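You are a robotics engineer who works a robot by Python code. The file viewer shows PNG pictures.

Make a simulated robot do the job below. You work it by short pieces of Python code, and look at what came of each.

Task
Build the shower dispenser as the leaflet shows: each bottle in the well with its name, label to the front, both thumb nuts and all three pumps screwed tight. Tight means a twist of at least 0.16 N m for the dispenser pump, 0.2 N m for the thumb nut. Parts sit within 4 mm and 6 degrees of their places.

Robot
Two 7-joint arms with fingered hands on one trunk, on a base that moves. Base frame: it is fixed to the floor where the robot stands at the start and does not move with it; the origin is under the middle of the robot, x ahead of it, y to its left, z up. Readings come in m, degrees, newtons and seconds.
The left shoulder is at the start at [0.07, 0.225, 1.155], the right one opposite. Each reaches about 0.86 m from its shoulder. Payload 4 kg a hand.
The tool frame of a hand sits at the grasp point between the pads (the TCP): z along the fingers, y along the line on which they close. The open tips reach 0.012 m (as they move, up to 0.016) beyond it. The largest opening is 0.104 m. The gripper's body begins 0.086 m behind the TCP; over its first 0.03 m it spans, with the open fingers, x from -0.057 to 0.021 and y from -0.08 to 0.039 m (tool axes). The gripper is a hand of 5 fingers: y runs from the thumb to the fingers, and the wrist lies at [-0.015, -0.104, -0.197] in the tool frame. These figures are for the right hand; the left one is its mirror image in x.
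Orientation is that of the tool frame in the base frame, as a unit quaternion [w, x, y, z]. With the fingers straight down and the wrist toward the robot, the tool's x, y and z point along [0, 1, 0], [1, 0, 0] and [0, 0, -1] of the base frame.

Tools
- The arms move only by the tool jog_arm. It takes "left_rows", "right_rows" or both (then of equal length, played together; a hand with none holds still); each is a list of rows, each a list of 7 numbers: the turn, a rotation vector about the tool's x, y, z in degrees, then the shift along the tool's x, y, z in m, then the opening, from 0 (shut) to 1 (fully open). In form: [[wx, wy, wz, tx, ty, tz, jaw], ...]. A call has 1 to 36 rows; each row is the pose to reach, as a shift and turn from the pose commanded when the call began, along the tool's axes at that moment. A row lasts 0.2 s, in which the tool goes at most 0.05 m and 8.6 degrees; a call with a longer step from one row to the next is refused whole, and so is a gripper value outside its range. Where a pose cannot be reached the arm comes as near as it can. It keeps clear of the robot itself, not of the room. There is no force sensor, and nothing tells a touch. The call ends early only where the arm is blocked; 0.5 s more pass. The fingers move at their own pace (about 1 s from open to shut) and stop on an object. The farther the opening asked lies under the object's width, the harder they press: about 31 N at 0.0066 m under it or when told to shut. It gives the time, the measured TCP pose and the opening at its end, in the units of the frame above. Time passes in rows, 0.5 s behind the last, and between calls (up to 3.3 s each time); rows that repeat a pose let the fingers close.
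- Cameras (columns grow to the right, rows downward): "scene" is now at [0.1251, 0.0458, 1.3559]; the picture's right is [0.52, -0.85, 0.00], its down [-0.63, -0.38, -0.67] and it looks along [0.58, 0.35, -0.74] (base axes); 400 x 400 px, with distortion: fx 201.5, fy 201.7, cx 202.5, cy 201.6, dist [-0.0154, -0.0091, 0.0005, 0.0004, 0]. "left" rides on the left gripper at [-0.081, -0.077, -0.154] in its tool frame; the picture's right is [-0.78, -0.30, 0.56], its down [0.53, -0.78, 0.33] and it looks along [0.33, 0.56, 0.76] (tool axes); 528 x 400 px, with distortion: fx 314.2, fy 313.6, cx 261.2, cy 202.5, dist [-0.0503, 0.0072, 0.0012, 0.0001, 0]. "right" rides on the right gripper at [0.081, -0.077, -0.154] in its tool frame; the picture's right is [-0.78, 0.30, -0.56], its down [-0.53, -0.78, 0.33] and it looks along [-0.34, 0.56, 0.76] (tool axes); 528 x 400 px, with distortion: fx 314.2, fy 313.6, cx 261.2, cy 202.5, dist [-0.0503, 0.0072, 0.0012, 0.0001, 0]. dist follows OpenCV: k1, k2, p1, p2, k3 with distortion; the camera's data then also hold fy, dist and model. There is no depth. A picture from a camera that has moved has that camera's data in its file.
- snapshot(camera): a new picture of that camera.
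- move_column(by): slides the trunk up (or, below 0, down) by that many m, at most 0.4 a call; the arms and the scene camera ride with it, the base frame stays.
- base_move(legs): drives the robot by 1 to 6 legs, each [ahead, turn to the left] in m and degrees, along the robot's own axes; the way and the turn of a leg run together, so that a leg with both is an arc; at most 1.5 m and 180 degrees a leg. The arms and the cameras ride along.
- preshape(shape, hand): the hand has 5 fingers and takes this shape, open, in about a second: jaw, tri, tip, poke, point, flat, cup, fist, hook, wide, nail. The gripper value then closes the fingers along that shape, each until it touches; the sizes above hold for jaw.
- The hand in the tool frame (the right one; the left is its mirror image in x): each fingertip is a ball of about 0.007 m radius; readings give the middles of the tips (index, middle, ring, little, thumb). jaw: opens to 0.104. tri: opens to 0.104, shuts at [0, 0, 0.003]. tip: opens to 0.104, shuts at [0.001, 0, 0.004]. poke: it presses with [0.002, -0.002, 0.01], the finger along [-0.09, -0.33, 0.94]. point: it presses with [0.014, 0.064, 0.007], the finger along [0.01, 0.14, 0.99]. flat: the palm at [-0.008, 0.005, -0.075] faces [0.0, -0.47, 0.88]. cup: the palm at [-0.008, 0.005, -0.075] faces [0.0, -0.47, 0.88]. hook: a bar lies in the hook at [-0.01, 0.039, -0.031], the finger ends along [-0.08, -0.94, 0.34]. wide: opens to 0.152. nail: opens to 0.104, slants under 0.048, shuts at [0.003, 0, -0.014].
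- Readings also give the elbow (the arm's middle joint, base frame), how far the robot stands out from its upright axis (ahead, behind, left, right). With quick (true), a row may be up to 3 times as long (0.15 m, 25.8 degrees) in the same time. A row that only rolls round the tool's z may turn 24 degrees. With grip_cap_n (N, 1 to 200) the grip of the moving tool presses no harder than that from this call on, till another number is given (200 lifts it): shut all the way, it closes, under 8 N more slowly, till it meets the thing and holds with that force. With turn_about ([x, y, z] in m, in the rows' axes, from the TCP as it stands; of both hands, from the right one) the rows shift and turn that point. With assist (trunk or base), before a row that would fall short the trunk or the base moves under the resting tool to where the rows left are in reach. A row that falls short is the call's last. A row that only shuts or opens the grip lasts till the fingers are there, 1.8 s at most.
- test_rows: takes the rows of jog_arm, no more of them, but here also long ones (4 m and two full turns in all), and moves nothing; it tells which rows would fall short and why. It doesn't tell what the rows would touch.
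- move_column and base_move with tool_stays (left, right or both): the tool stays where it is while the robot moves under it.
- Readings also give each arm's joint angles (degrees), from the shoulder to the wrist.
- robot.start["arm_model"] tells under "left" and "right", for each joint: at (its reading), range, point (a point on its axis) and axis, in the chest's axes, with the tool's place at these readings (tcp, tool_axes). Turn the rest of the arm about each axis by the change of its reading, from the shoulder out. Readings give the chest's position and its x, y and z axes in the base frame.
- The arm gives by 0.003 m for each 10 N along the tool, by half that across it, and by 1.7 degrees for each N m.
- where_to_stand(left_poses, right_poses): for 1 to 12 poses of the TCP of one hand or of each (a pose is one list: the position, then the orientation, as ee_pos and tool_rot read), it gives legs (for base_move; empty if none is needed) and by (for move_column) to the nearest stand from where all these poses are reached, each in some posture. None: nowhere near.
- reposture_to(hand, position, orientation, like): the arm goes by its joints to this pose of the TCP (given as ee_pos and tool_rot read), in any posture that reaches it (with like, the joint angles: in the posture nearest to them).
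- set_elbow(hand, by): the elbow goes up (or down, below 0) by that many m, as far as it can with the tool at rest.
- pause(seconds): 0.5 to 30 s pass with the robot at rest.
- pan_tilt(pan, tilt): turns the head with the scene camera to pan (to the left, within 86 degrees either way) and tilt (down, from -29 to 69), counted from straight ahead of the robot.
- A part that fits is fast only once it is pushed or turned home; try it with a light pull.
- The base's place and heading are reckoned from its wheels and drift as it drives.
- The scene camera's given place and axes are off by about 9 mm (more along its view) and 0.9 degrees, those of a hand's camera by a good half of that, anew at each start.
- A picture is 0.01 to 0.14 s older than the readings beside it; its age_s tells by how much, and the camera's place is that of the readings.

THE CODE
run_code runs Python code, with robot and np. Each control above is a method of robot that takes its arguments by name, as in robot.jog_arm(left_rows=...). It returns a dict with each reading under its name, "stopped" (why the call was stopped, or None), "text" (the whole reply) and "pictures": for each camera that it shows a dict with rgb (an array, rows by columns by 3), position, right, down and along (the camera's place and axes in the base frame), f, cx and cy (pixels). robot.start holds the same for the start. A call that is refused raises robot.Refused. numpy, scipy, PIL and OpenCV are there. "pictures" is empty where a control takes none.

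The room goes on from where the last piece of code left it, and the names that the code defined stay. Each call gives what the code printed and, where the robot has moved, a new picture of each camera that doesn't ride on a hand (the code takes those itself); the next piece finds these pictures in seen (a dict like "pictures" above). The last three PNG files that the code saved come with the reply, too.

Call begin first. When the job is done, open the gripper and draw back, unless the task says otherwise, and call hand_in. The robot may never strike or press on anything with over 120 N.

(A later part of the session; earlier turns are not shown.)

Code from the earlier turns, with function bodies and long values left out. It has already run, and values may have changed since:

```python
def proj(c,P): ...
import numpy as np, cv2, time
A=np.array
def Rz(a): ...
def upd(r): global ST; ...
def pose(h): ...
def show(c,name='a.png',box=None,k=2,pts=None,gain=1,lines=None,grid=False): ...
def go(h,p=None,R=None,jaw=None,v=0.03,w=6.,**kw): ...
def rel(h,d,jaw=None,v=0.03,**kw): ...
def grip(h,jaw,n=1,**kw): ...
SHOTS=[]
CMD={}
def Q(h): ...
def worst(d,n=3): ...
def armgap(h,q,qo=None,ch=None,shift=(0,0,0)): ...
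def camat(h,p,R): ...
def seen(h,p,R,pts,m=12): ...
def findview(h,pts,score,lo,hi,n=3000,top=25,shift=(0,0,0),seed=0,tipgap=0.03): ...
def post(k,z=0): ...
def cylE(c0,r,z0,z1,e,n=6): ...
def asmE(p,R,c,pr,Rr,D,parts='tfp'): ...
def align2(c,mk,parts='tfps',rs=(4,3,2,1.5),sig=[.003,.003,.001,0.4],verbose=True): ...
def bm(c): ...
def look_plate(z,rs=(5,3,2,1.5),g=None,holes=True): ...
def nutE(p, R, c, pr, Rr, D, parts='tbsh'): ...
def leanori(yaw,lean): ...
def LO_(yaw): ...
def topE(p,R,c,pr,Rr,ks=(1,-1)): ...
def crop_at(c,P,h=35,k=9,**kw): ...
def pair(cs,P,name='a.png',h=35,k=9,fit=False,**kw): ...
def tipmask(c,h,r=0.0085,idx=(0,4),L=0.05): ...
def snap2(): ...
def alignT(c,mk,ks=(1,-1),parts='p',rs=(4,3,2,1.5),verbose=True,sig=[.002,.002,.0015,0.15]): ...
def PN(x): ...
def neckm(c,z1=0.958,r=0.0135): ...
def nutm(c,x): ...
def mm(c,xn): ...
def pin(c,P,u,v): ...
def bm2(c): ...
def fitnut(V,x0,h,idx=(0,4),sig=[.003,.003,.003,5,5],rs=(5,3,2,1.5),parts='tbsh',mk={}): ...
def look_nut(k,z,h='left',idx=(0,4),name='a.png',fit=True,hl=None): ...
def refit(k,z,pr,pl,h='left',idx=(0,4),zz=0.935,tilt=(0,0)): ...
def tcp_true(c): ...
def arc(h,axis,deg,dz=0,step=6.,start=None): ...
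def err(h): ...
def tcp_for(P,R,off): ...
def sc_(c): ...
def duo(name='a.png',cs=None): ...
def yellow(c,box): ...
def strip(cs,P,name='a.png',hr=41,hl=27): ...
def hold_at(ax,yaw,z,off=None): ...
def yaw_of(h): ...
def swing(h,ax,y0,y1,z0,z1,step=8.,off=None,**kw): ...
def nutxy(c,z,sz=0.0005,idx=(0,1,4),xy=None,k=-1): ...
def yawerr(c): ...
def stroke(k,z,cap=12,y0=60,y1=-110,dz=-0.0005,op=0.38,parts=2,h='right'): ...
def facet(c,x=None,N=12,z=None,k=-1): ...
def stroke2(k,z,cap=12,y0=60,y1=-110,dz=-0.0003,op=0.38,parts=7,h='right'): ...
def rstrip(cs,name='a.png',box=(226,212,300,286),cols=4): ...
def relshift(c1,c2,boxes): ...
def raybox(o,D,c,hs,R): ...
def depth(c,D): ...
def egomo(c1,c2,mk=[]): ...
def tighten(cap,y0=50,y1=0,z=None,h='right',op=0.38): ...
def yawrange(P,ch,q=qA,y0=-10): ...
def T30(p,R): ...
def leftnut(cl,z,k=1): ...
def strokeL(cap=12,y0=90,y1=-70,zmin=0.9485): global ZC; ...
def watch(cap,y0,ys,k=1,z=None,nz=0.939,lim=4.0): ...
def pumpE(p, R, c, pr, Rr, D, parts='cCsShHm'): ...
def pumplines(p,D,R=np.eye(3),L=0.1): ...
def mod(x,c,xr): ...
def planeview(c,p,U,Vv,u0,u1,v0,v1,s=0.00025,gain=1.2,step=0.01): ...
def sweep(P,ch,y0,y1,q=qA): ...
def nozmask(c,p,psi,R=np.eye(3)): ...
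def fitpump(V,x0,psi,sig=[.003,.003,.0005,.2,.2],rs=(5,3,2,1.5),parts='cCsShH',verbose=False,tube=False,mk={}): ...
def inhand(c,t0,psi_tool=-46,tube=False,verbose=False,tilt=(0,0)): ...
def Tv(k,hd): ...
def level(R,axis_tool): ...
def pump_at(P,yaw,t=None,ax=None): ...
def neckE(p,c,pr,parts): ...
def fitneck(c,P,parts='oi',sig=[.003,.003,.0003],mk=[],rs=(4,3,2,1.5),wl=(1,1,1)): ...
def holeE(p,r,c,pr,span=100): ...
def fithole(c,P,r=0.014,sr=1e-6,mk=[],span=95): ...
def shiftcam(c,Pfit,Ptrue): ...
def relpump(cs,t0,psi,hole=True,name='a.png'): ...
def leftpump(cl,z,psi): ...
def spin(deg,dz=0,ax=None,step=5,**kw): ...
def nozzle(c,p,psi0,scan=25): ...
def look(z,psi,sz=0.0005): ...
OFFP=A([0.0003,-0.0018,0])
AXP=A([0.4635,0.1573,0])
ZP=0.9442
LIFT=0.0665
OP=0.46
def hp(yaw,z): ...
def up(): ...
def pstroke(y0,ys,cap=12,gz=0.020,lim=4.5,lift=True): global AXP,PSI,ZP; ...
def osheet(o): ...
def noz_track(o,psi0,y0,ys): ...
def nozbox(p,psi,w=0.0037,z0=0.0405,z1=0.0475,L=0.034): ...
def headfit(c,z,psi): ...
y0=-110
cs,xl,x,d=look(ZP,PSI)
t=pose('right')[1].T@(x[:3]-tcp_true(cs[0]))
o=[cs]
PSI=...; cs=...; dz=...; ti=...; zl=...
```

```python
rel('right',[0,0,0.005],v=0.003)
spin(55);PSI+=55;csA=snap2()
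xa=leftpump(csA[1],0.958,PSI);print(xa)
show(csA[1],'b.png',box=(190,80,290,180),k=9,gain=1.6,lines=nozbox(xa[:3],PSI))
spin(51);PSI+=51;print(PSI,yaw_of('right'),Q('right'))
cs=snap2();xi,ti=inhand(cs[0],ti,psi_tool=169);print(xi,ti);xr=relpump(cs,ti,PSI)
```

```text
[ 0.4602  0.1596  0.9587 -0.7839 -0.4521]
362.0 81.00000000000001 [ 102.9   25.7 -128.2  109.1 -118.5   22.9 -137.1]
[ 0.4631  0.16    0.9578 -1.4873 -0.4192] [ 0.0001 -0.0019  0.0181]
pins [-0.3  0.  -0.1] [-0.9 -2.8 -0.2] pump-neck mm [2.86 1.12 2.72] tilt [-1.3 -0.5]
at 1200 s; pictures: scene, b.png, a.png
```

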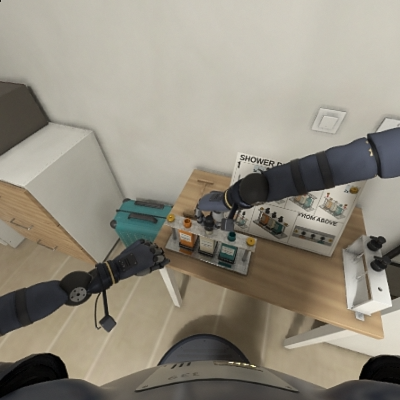

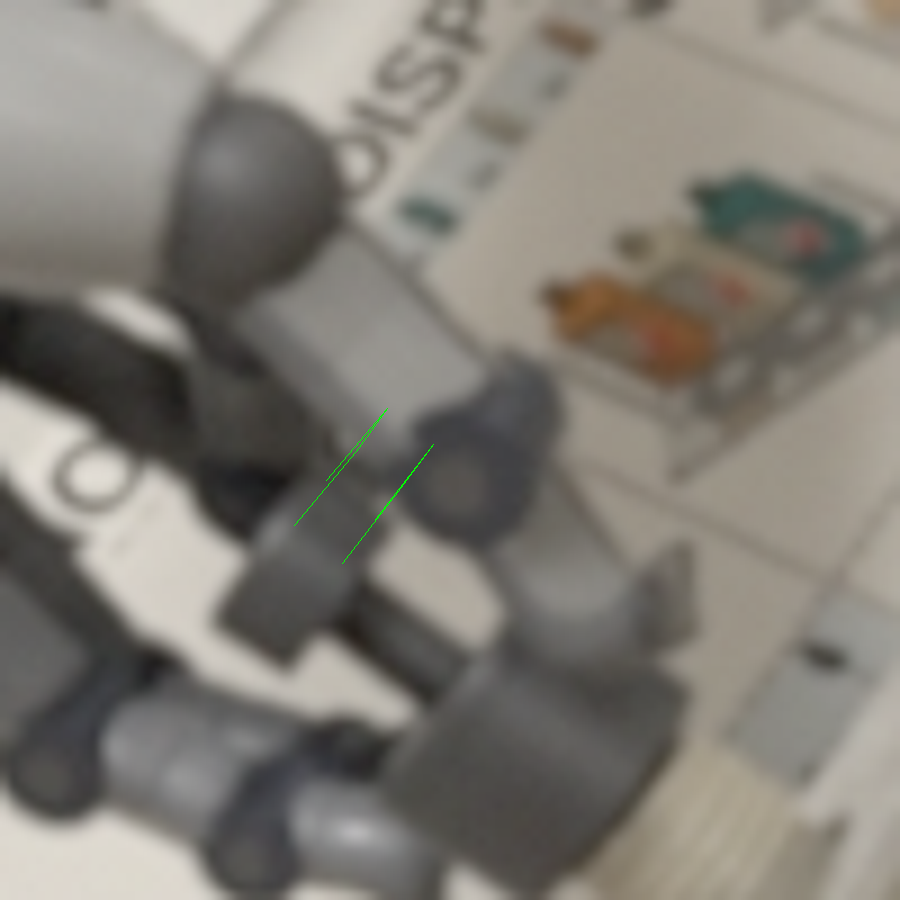

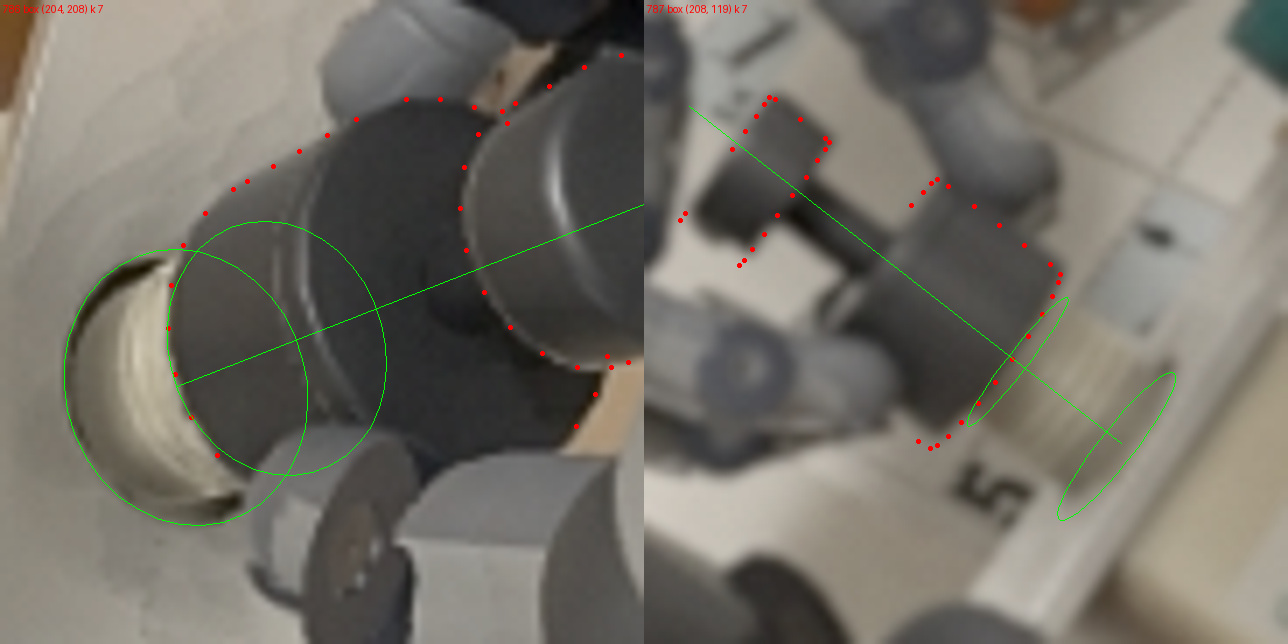

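```python
rel('right',[-0.0024,-0.0008,0],v=0.003)
cs=snap2();xr=relpump(cs,ti,PSI,name='c.png');zl=xr[2];t=ti
def seat(zl,alpha,n=7):
    o=[]
    for i in range(n):
        rel('right',[0,0,-0.003 if zl>0.949 else -0.002],v=0.002)
        cs=snap2();x=leftpump(cs[1],zl-0.002,PSI);xi,ti=inhand(cs[0],t,psi_tool=alpha);o.append(cs);e=err('right')[0]
        print(x[:3],round((x[2]-zl)*1000,1),'cmd z',CMD['right'][0][2].round(4),'err',e.round(1),'in hand',(ti*1000).round(1),xi[3:].round(1))
        pre=x[2]-(CMD['right'][0][2]-t[2]);zl=x[2]
        if pre>PRE0+0.0017 or np.linalg.norm(e[:2])>5: break
    return zl,o
PRE0=leftpump(cs[1],zl,PSI)[2]-(CMD['right'][0][2]-t[2]);print(PRE0)
zl,o=seat(zl,169);osheet(o)
```

```text
pins [-1.3  1.5 -0.1] [-0.8 -2.6 -0.1] pump-neck mm [0.6  0.92 3.58] tilt [-1.5 -0.2]
0.0002776973325688825
[0.4598 0.1585 0.9547] -3.6 cmd z 0.9731 err [-1.8 -0.2  0.3] in hand [ 0.2 -2.  17.8] [-1.5 -0.7]
[0.4597 0.1582 0.9526] -2.1 cmd z 0.9701 err [-0.7 -1.   0.8] in hand [ 0.  -1.7 17.9] [-0.7  0.2]
[0.4598 0.1583 0.9499] -2.7 cmd z 0.9671 err [-1.5 -0.9  1.3] in hand [-0.1 -1.6 17.9] [-0.6  0.2]
[0.4597 0.1583 0.9468] -3.2 cmd z 0.9641 err [ 0.3 -1.   0.2] in hand [-0.2 -1.3 17.9] [0.2 0.5]
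[0.4597 0.1578 0.9456] -1.1 cmd z 0.9621 err [-1.9 -0.8  2.8] in hand [-0.6 -1.4 17.8] [-0.4 -1. ]
[0.4598 0.1582 0.9455] -0.2 cmd z 0.9601 err [-2.  -0.5  4.3] in hand [-0.9 -1.5 17.6] [-0.6 -1.3]
at 1204 s; pictures: scene, c.png, a.png, b.png
```

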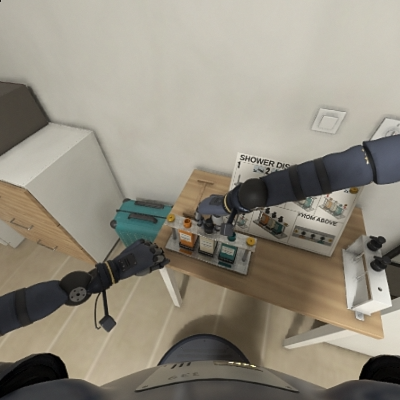

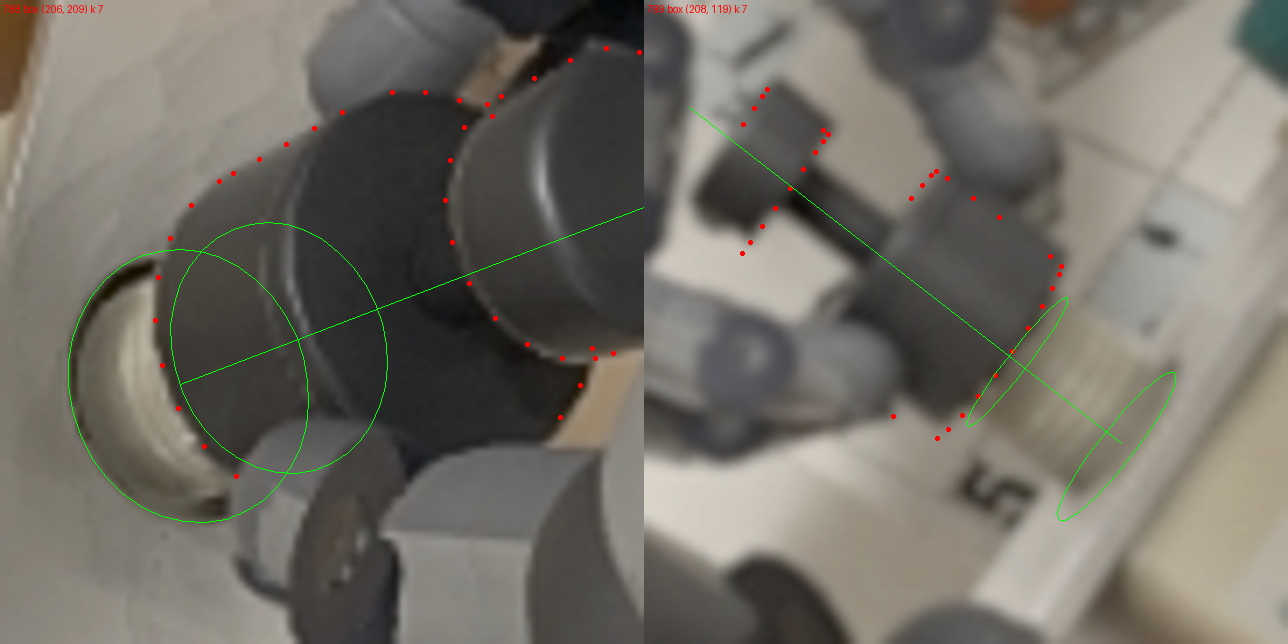

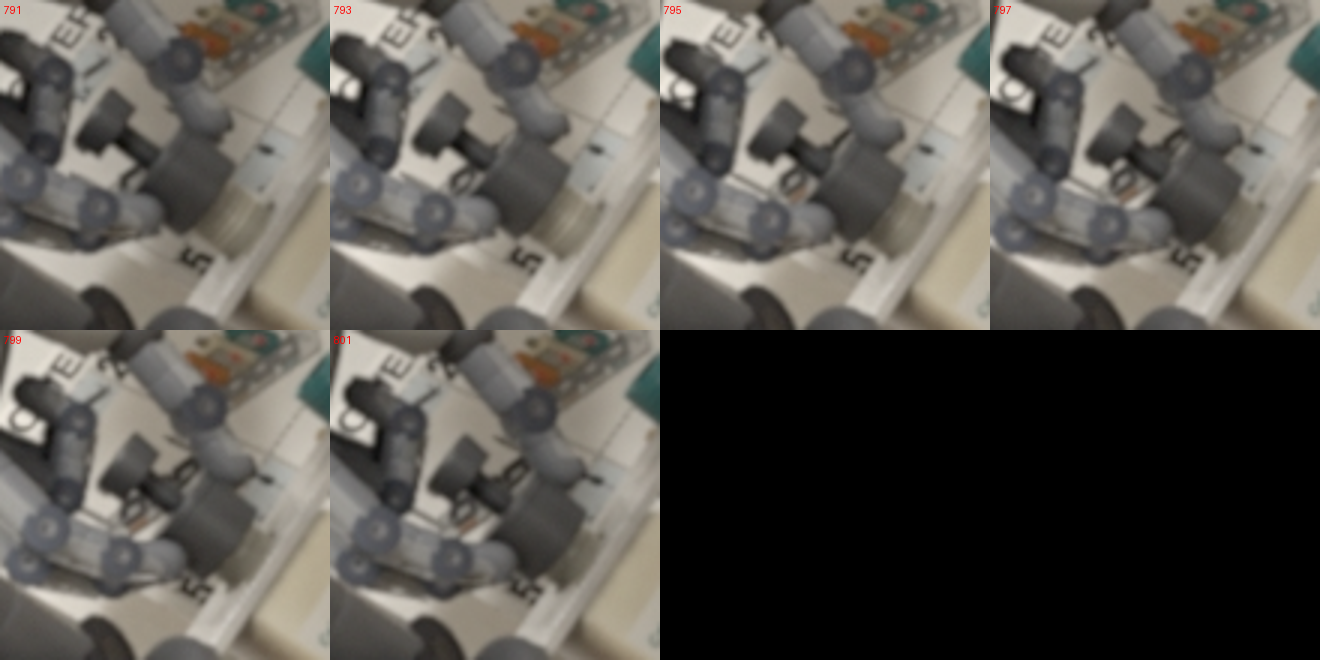

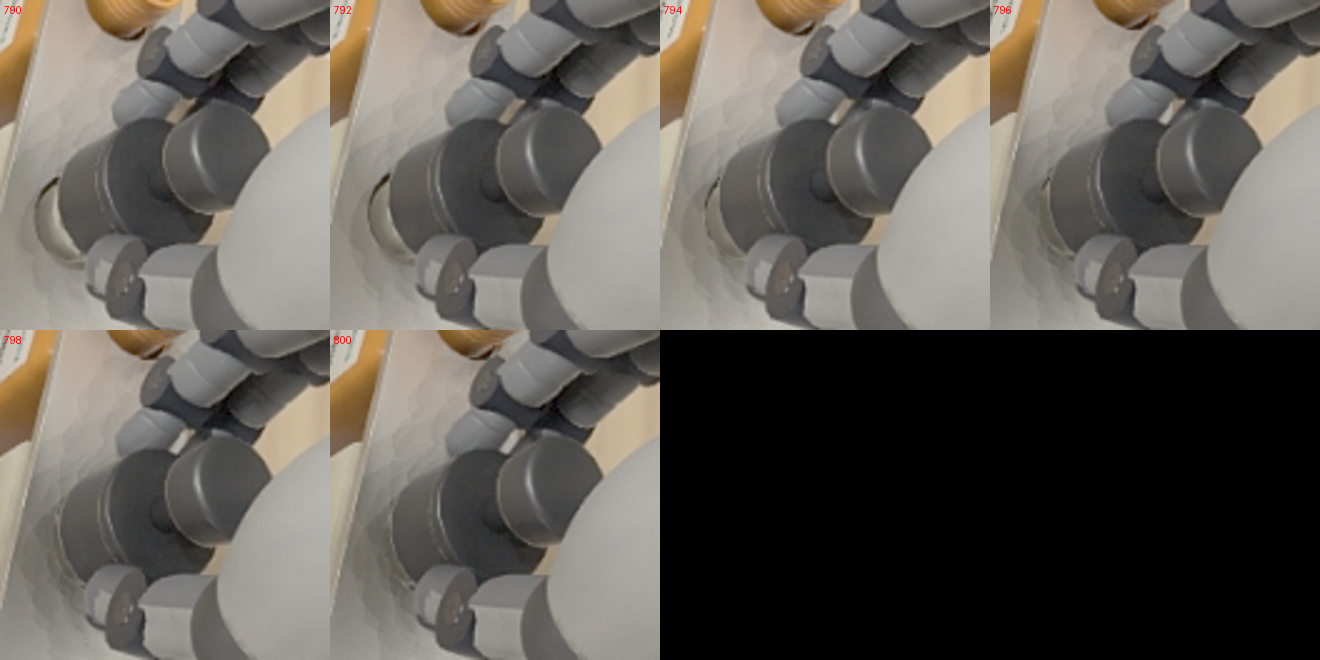

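```python
rel('right',[0,0,0.0015],v=0.002)
AXP[:2]=(CMD['right'][0]+CMD['right'][1]@A([-0.0002,-0.0017,0]))[:2]+[0.0005,0.0003];print(AXP)
def firststroke(n,step,alpha):
    global PSI,ZP
    zl=0.9456;o=[]
    for i in range(n):
        spin(-step,-step*0.003/360*0.8);PSI-=step
        cs=snap2();x=leftpump(cs[1],zl,PSI);zl=x[2];xi,ti=inhand(cs[0],t,psi_tool=alpha);o.append(cs)
        print(round(yaw_of('right')),x[:3],'err',err('right')[0].round(1),err('right')[1].round(2),'in hand',(ti*1000).round(1),xi[3:].round(1),Q('right').round(0))
        if np.linalg.norm(err('right')[0][:2])>5: break
    rel('right',[0,0,0.005],v=0.002);cs=snap2();print('pull',leftpump(cs[1],zl,PSI)[:3],err('right')[0].round(1))
    rel('right',[0,0,-0.003],v=0.002)
    grip('right',OP);cs,xl,x,d=look(zl,PSI);ZP=xl[2];o.append(cs);print('open',ZP,d)
    return o
o=firststroke(6,31,169);osheet(o);up()
```

```text
[0.4638 0.1586 0.    ]
50 [0.4599 0.1588 0.9455] err [-3.3 -0.5  2.8] [ 0.07 -0.09 -0.06] in hand [-0.5 -1.  18. ] [ 0.  -0.4] [  89.   27. -114.  115. -142.   55. -100.]
19 [0.4598 0.1586 0.945 ] err [-1.4 -1.6  1.5] [ 0.15 -0.07 -0.16] in hand [-0.6 -1.1 17.8] [-0.6 -0.3] [  84.   19. -108.  113. -141.   82.  -74.]
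-12 [0.4595 0.158  0.9454] err [-1.2 -1.3  1.2] [-0.23 -0.02 -0.13] in hand [-1.4 -1.  17.6] [-0.8  0.5] [  79.   11. -103.  104. -133.  102.  -52.]
-43 [0.4594 0.1576 0.9449] err [-1.6  0.4  2. ] [-0.07  0.25 -0.09] in hand [-1.2 -1.2 17.8] [0.6 1.4] [  85.    2. -108.   91. -111.  106.  -25.]
-74 [0.4597 0.1576 0.9446] err [-1.   0.7  2.1] [-0.36  0.05 -0.09] in hand [-0.7 -2.8 17.1] [2.4 1. ] [  82.   -2. -104.   76.  -98.  112.   -6.]
-105 [0.4598 0.1576 0.9438] err [-0.5  0.8  1.9] [-0.25  0.07  0.18] in hand [-1.4 -1.5 17.4] [0.5 0.7] [ 78.  -3. -98.  64. -88. 114.  15.]
pull [0.4595 0.1572 0.9445] [-0.5 -0.6 -2.4]
open 0.9434822805852227 [0.4651 0.1597 0.9435]
at 1221 s; pictures: scene, a.png, b.png
```

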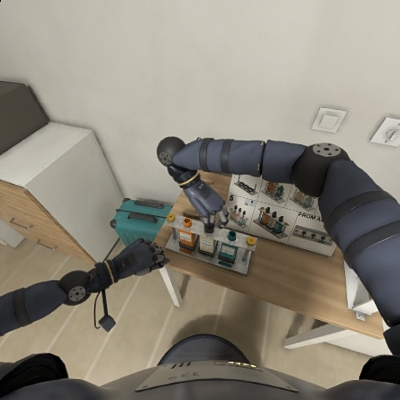

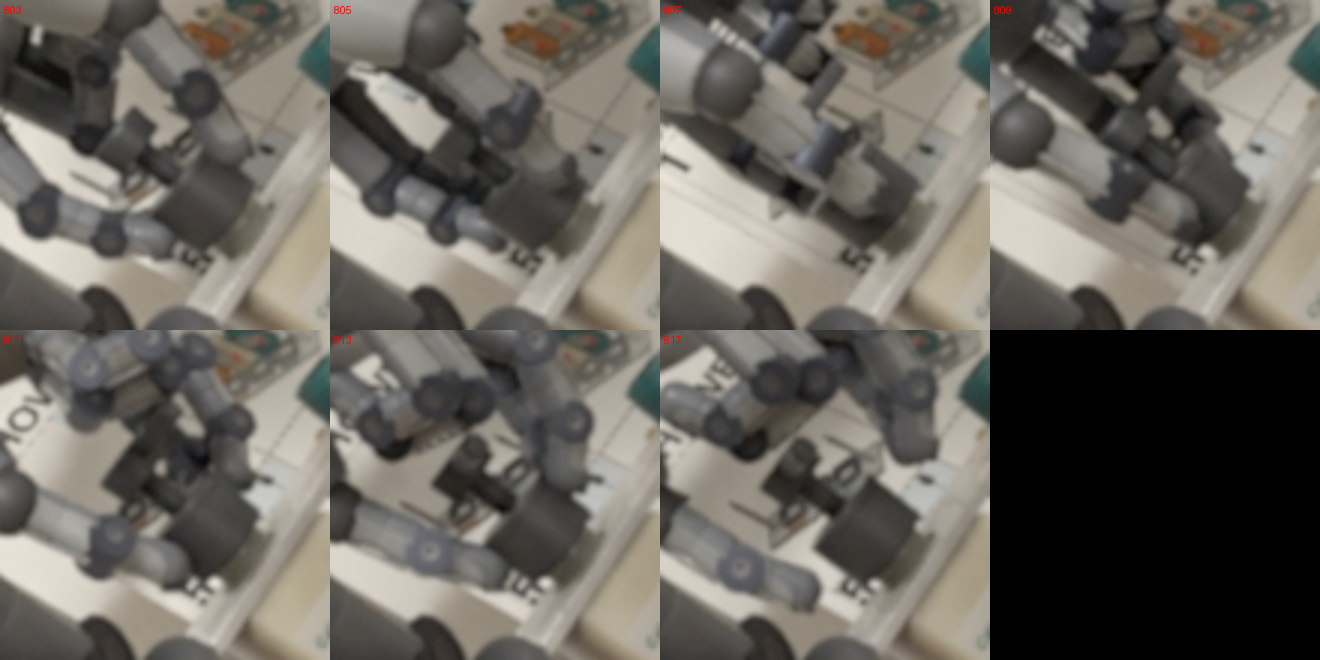

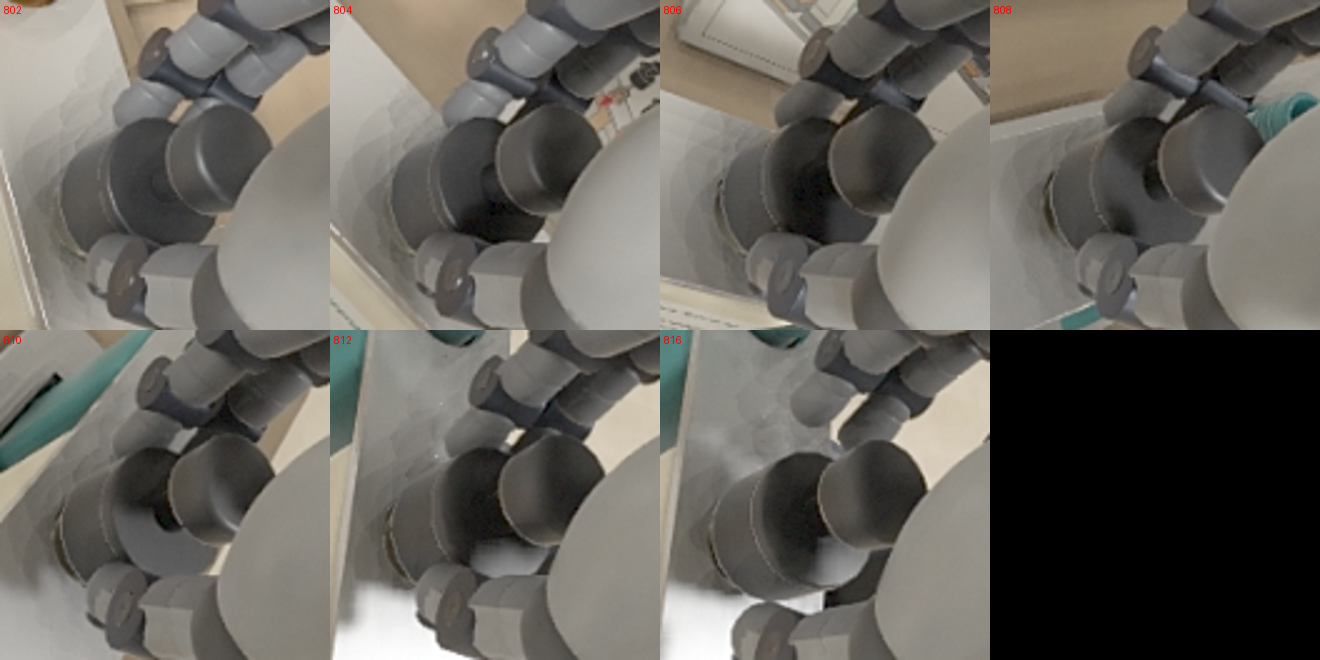

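```python
def heading_from_above(yaw):
    swing('right',AXP,yaw_of('right'),yaw,ZP+LIFT,ZP+LIFT,off=OFFP)
    cs,xl,x,d=look(ZP,PSI);r=[nozzle(cs[0],x[:3],PSI+g) for g in (-6,0,6)];print('nozzle',np.round(r,1));return float(np.median(r)),cs,x
PSI=176.
PSI,cs,x=heading_from_above(78)
o=pstroke(78,[-13,-105],gz=0.0185);osheet(o)
```

```text
nozzle [174.5 174.5 174.5]
alpha -7 z 0.9437 in tool [-0.8 -0.9 18.4] axis [0.4638 0.1589] yawerr -0.36
   -13 z 0.9441 err [-0.9 -0.3  0.7] [ 0.11  0.01 -0.22] [[9.0, 18.6], [-9.1, 19.6], [1.3, -21.5]]
   -105 z 0.9430 err [0.5 1.1 0.6] [-0.09  0.08 -0.34] [[9.3, 17.2], [-9.1, 19.6], [1.3, -21.5]]
  open z 0.9425 springback [-0.773 -0.098  0.936  0.138 -0.011  0.092] yawerr -0.18 nozzle -5.9 expected -8.495155583712858
at 1242 s; pictures: scene, a.png, b.png
```

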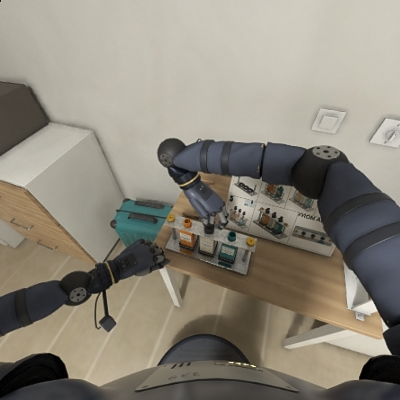

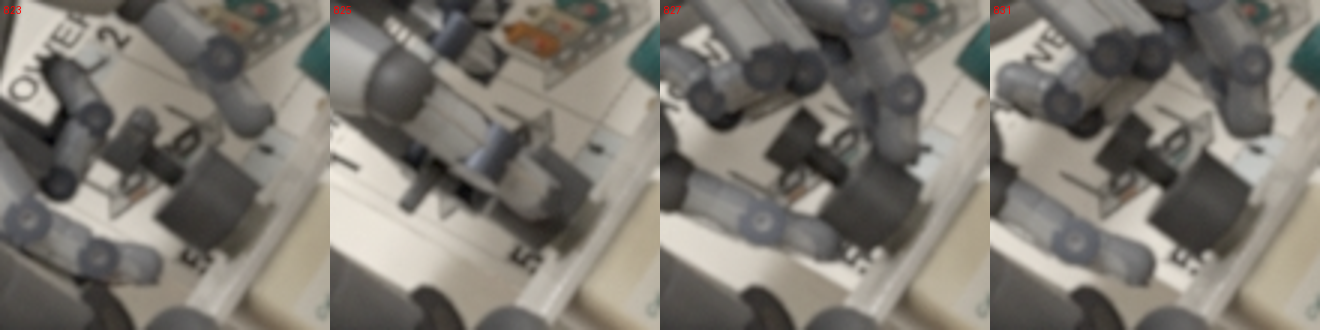

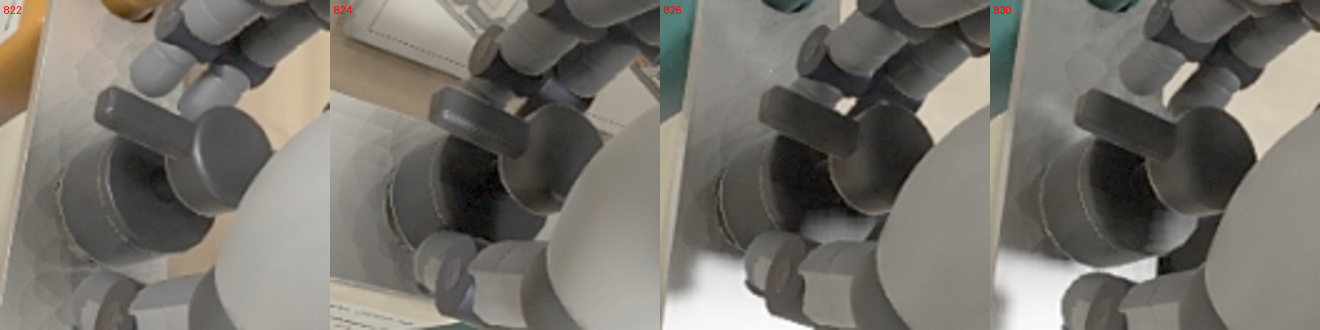

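```python
o=pstroke(78,[-13,-105],gz=0.0205);PSI+=360
PSI,cs,x=heading_from_above(78)
o=pstroke(78,[-13,-105],gz=0.0185);osheet(o);print(PSI)
```

```text
alpha 176 z 0.9425 in tool [-0.5 -0.8 19.6] axis [0.4641 0.1587] yawerr -0.21
   -13 z 0.9422 err [-1.   1.2 -0.1] [-0.12  0.11 -0.07] [[8.9, 19.1], [-8.8, 18.7], [0.4, -21.2]]
   -105 z 0.9419 err [0.9 1.1 0.6] [-0.24 -0.09 -0.28] [[8.9, 19.1], [-8.8, 18.7], [0.4, -21.2]]
  open z 0.9407 springback [-0.524 -0.848  1.097 -0.016 -0.046  0.033] yawerr -0.28 nozzle -191.5 expected -191.49515558371286
nozzle [164.7 173.4 173.4]
alpha -5 z 0.9410 in tool [ 0.  -1.7 19.9] axis [0.4642 0.1581] yawerr -0.05
   -13 z 0.9405 err [-1.  -0.7  0.6] [-0.01  0.11  0.03] [[8.7, 16.9], [-8.7, 18.0], [-0.2, -22.2]]
   -105 z 0.9399 err [-0.8  0.3 -0.2] [-0.25  0.07 -0.34] [[8.7, 16.9], [-8.7, 18.0], [-0.2, -22.2]]
  open z 0.9386 springback [-0.671 -0.145  1.141  0.016  0.    -0.019] yawerr -0.18 nozzle -7.7 expected -9.56373622421313
-9.56373622421313
at 1285 s; pictures: scene, a.png, b.png
```

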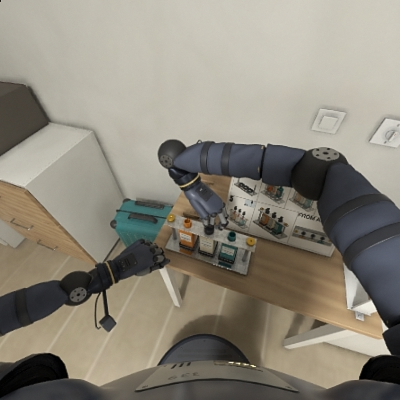

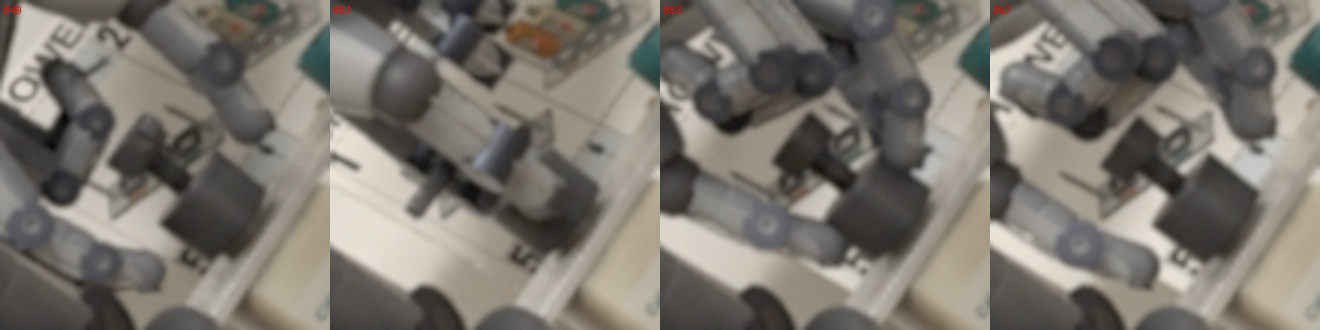

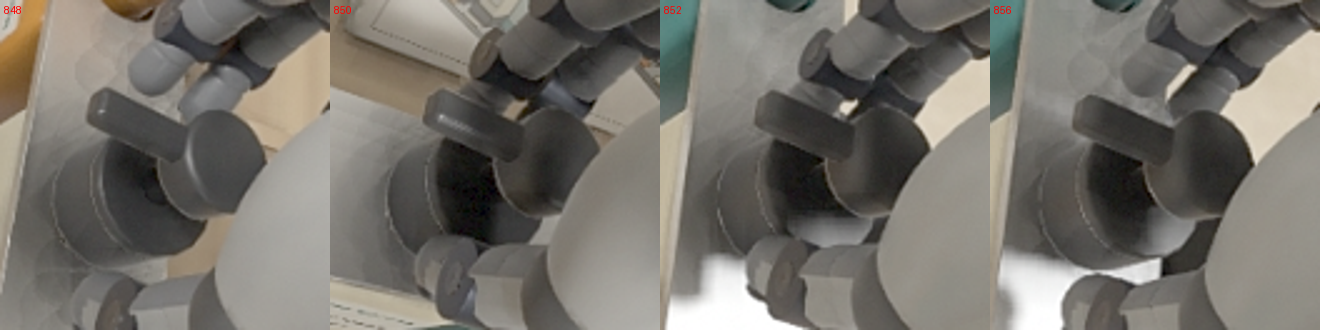

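```python
PSI=353.
o=pstroke(79,[0,-50,-61,-71],gz=0.0205);osheet(o)
PSI,cs,x=heading_from_above(80)
show(cs[0],'c.png',box=(160,200,280,320),k=7,gain=2.5,lines=nozbox(x[:3],PSI))
```

```text
alpha 176 z 0.9381 in tool [-0.2 -0.5 20.5] axis [0.4644 0.1588] yawerr -0.08
   0 z 0.9401 err [-1.3 -0.8 -0.5] [ 0.05  0.36 -0.2 ] [[9.1, 18.1], [-9.5, 18.3], [0.7, -22.2]]
   -50 z 0.9385 err [-1.3  0.3 -0.3] [ 0.08  0.33 -0.28] [[7.6, 17.8], [-9.5, 18.3], [0.7, -22.2]]
   -61 z 0.9384 err [-0.9  0.5 -0.3] [-0.07  0.15 -0.2 ] [[8.5, 17.9], [-9.5, 18.3], [0.1, -22.1]]
   -71 z 0.9387 err [-0.7  0.6  0. ] [-0.01  0.26 -0.33] [[8.9, 18.3], [-9.7, 19.1], [0.1, -22.1]]
  open z 0.9377 springback [-0.684 -0.372  1.911  0.019 -0.016 -0.039] yawerr -0.33 nozzle 203.0 expected 203.0
nozzle [196.2 206.7 208.9]
at 1309 s; pictures: scene, a.png, b.png, c.png
```

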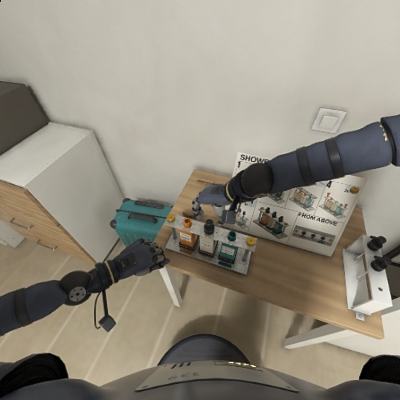

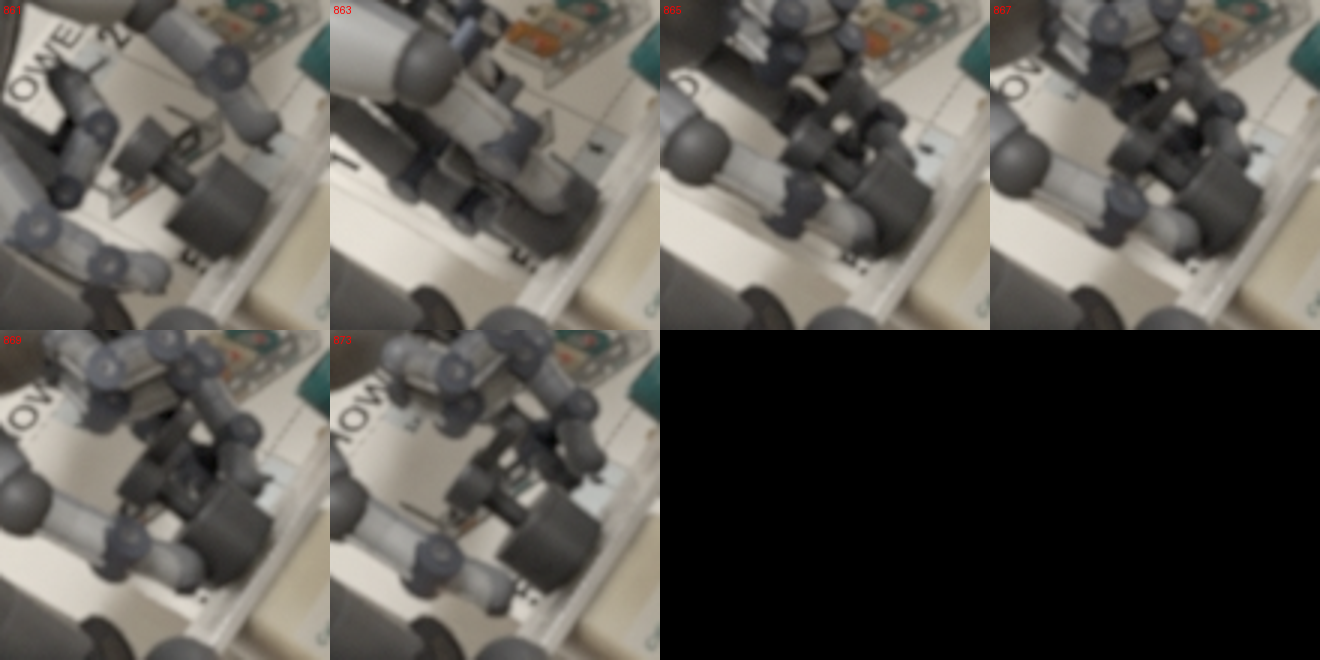

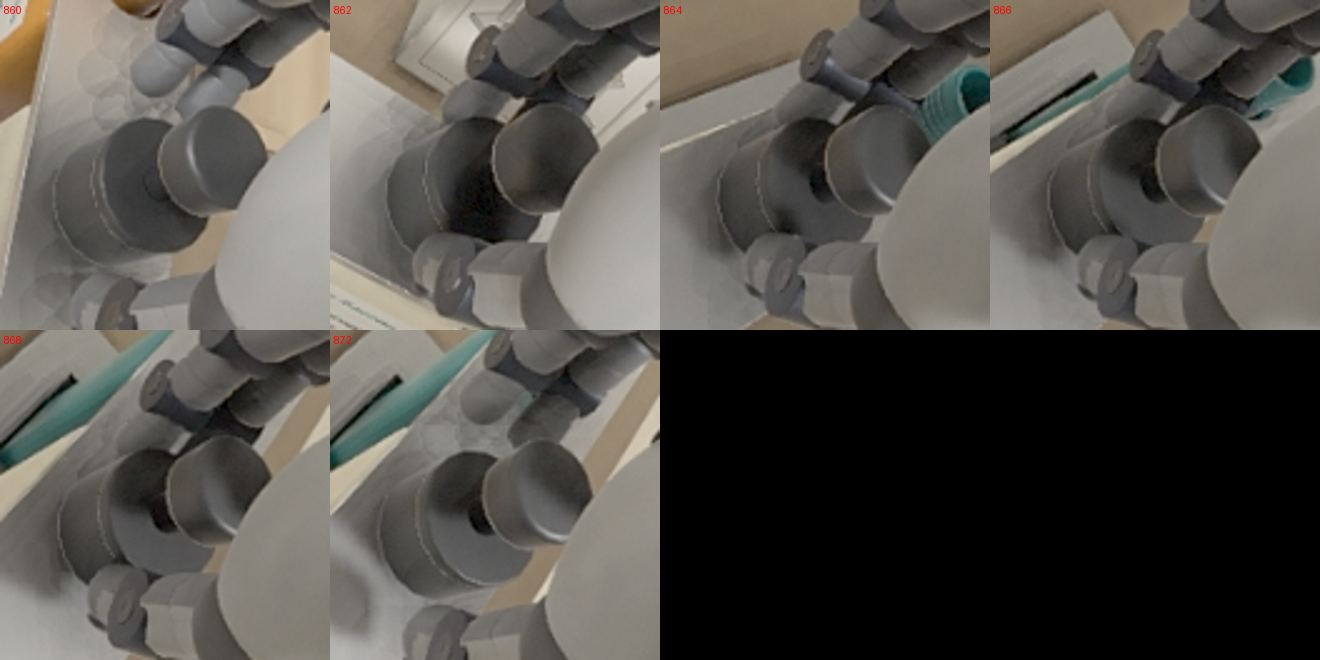

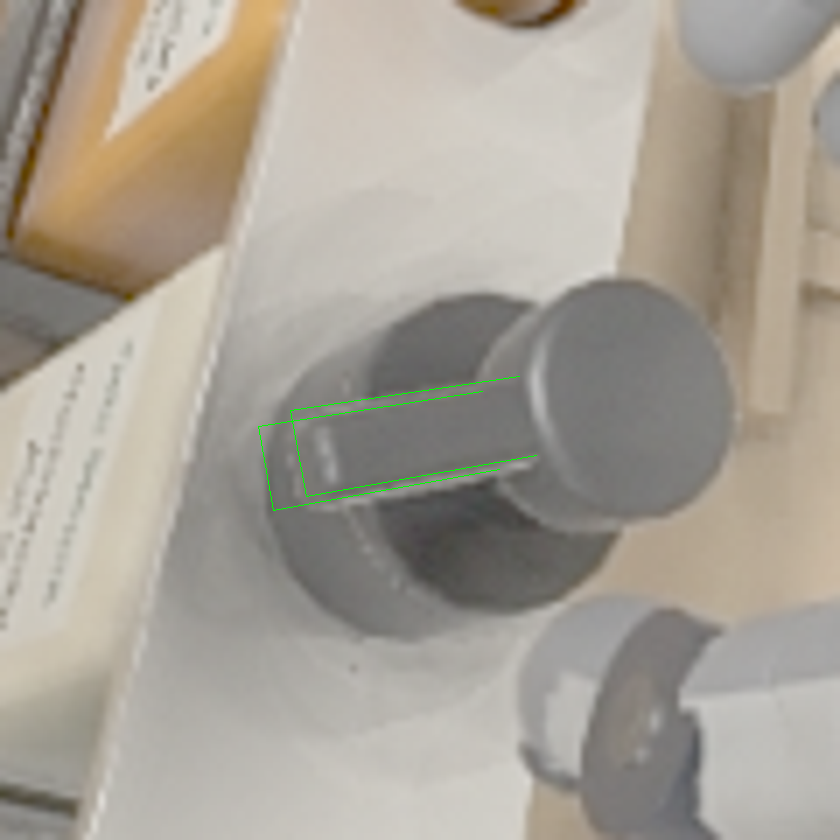

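```python
from scipy.ndimage import map_coordinates,gaussian_filter
def nozscan(c,p,psi0,span=25,w=0.0038,z0=0.0412,z1=0.0468):
    g=gaussian_filter(c['rgb'].astype(float).mean(2),0.6);best=[]
    e=c['position']-p
    for psi in np.arange(psi0-span,psi0+span+.1,0.5):
        d=Rz(psi)@A([1,0,0.]);n=A([-d[1],d[0],0]);sc=0;a=np.linspace(0.014,0.031,14)[:,None]
        cands=[proj(c,p+d*a+n*b+A([0,0,z])) for b in (-w,w) for z in (z0,z1)]
        tt=cands[0][-1]-cands[0][0];tt/=np.linalg.norm(tt);nn=A([-tt[1],tt[0]]);o=[(k@nn).mean() for k in cands]
        for uv in (cands[int(np.argmin(o))],cands[int(np.argmax(o))]):
            f=lambda s:map_coordinates(g,[(uv+nn*s)[:,1],(uv+nn*s)[:,0]],order=1)
            sc+=np.sqrt(np.abs(f(1.0)-f(-1.0))+1e-6).mean()
        best.append((sc,psi))
    b=A(best);s=gaussian_filter(b[:,0],3);return float(b[s.argmax(),1])
S={s['id']:s for s in SHOTS}
for i,psi,z in ((706,30,0.9378),(720,200,0.9388),(680,187,0.939),(642,142,0.9421),(618,-38,0.9437),(604,30,0.9442)):
    print(i,nozscan(S[i],headfit(S[i],z,psi),psi))
print(nozscan(cs[0],x[:3],205))
def finish(y0,cap=13,gz=0.0185,target=182,step=7,nmax=12):
    global PSI,ZP,AXP
    swing('right',AXP,yaw_of('right'),y0,ZP+LIFT,ZP+LIFT,off=OFFP)
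    go('right',*hp(y0,ZP+0.034),v=0.01)
    cs,xl,x,d=look(ZP,PSI);AXP[:2]=0.5*AXP[:2]+0.5*d[:2];dz=d[2]-x[2]
    go('right',*hp(y0,xl[2]+dz+gz),v=0.005);e0=err('right')[0];ye=err('right')[1][2]
    cs,xl,x,d=look(ZP,PSI);t=pose('right')[1].T@(x[:3]-tcp_true(cs[0]));out=[cs];PSI=nozscan(cs[0],x[:3],PSI,12)
    print(f'psi {PSI} z {xl[2]:.4f} in tool {(t*1000).round(1)} yawerr {ye:.2f}')
    grip('right',0.0,grip_cap_n=cap)
    for i in range(nmax):
        st=step if PSI-target>8 else step/2
        spin(-st,-0.003*st/360,step=3.5,tol=0.012)
        cs=snap2();out.append(cs);p=headfit(cs[0],ZP,PSI);PSI=nozscan(cs[0],p,PSI-3,10);T=A(ST['right_fingertips']);e=err('right')
        print('  yaw',round(yaw_of('right'),1),'psi',PSI,'err',e[0].round(1),'lag',round(e[1][2]-ye,2),(T[[0,1,4],:2]*1000).round(1).tolist())
        if np.linalg.norm((e[0]-e0)[:2])>4.5 or PSI<=target or yaw_of('right')+90-PSI<-62: break
    robot.pause(seconds=0.5);ca=snap2();grip('right',OP);cs,xl,x,d=look(ZP,PSI);ZP=xl[2];out.append(cs);PSI=nozscan(cs[0],x[:3],PSI,10)
    print(f'  open z {ZP:.4f} springback',egomo(ca[0],cs[0])[0],'psi',PSI)
    show(cs[0],'c.png',box=(200,190,320,310),k=7,gain=2.5,lines=nozbox(x[:3],PSI))
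    return out
PSI=208.
o=finish(80);osheet(o)
```

```text
706 48.5
720 202.0
680 188.0
642 146.5
618 -40.0
604 30.0
208.5
psi 208.5 z 0.9377 in tool [ 0.1 -1.9 19.9] yawerr -0.26
  yaw 73.0 psi 206.0 err [-0.5 -0.7  1.3] lag 0.03 [[9.2, 17.2], [-9.2, 17.2], [-1.9, -21.8]]
  yaw 66.0 psi 197.0 err [-1.2 -0.6  1.4] lag 0.15 [[9.2, 17.2], [-9.2, 17.2], [-0.7, -22.0]]
  yaw 59.0 psi 189.5 err [-1.1 -0.1  1.2] lag 0.15 [[9.2, 17.2], [-9.2, 17.2], [-0.7, -22.0]]
  yaw 55.5 psi 186.0 err [-0.7 -0.4  1.4] lag -0.05 [[9.2, 17.2], [-9.2, 17.2], [-0.7, -22.0]]
  yaw 52.0 psi 182.5 err [-0.9 -0.1  1.1] lag 0.48 [[9.2, 17.2], [-9.2, 17.2], [-0.7, -22.0]]
  yaw 48.5 psi 179.0 err [-0.7 -0.5  1. ] lag 0.06 [[9.2, 17.2], [-9.2, 17.2], [-0.7, -22.0]]
  open z 0.9374 springback [ 0.215 -0.01  -0.062 -0.031 -0.031 -0.068] psi 179.5
at 1319 s; pictures: scene, c.png, a.png, b.png
```

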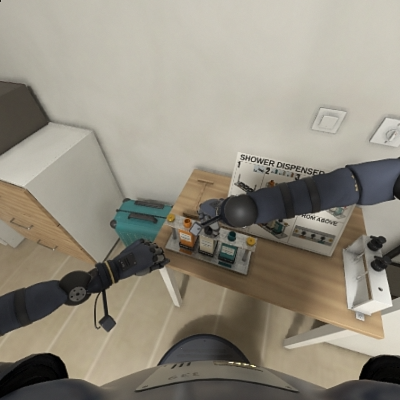

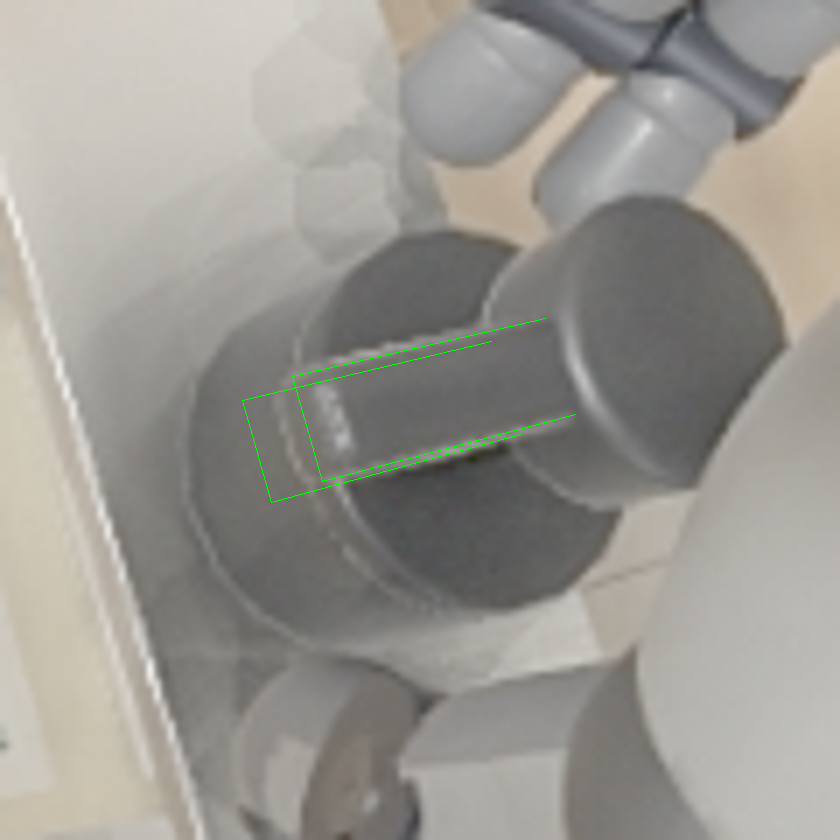

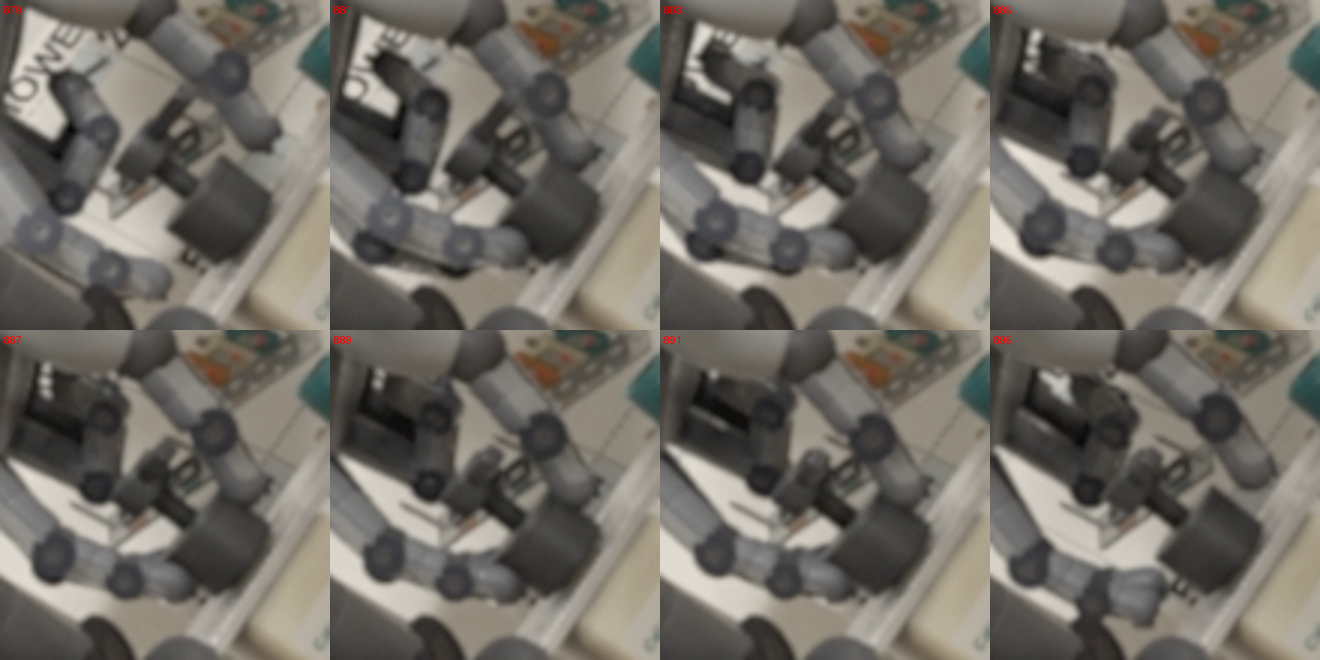

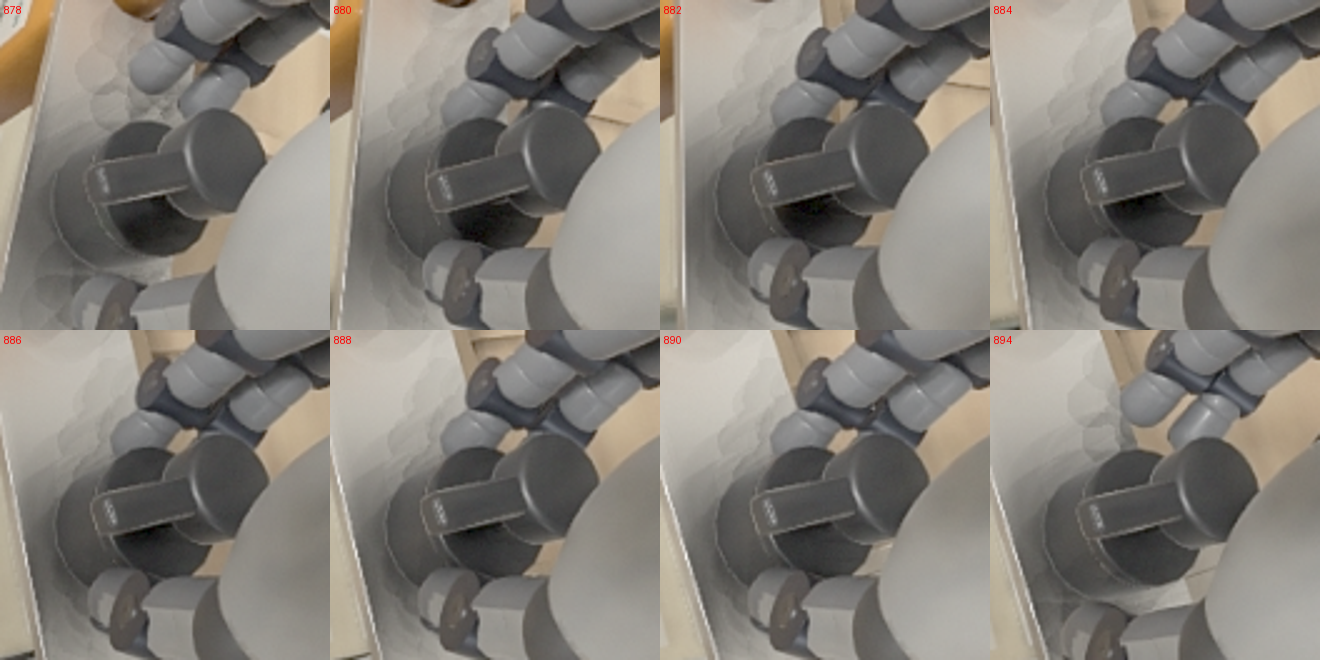

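```python
up()
o=finish(80,target=100,step=8,nmax=9);osheet(o)
```

```text
psi 177.5 z 0.9375 in tool [-0.2 -2.  19.8] yawerr -0.36
  yaw 72.0 psi 177.0 err [-1.7 -0.6  1.3] lag 0.36 [[9.3, 15.7], [-9.2, 17.6], [-2.3, -24.2]]
  yaw 64.0 psi 177.0 err [-3.   0.1  0.6] lag 0.51 [[9.4, 15.6], [-9.4, 18.6], [-1.7, -22.6]]
  yaw 56.0 psi 178.5 err [-0.5 -0.6  0.6] lag 0.14 [[9.3, 16.6], [-8.6, 17.4], [3.9, -24.6]]
  yaw 48.0 psi 174.0 err [-2.1 -0.4  1.5] lag 0.3 [[9.3, 16.6], [-9.3, 18.6], [0.4, -24.1]]
  yaw 40.0 psi 168.5 err [-2.1  0.1  1.7] lag 0.36 [[9.3, 15.1], [-8.0, 18.0], [-0.4, -23.7]]
  yaw 32.0 psi 174.0 err [-2.6  2.7  0.4] lag 0.73 [[8.5, 13.8], [-9.2, 19.1], [-2.4, -22.9]]
  yaw 24.0 psi 177.0 err [-3.8  0.7  0.2] lag 0.7 [[8.5, 13.8], [-7.5, 20.3], [-4.0, -23.2]]
  open z 0.9378 springback [ 1.408 -2.92   0.241 -0.199  0.209 -0.85 ] psi 187.0
at 1336 s; pictures: scene, c.png, a.png, b.png
```

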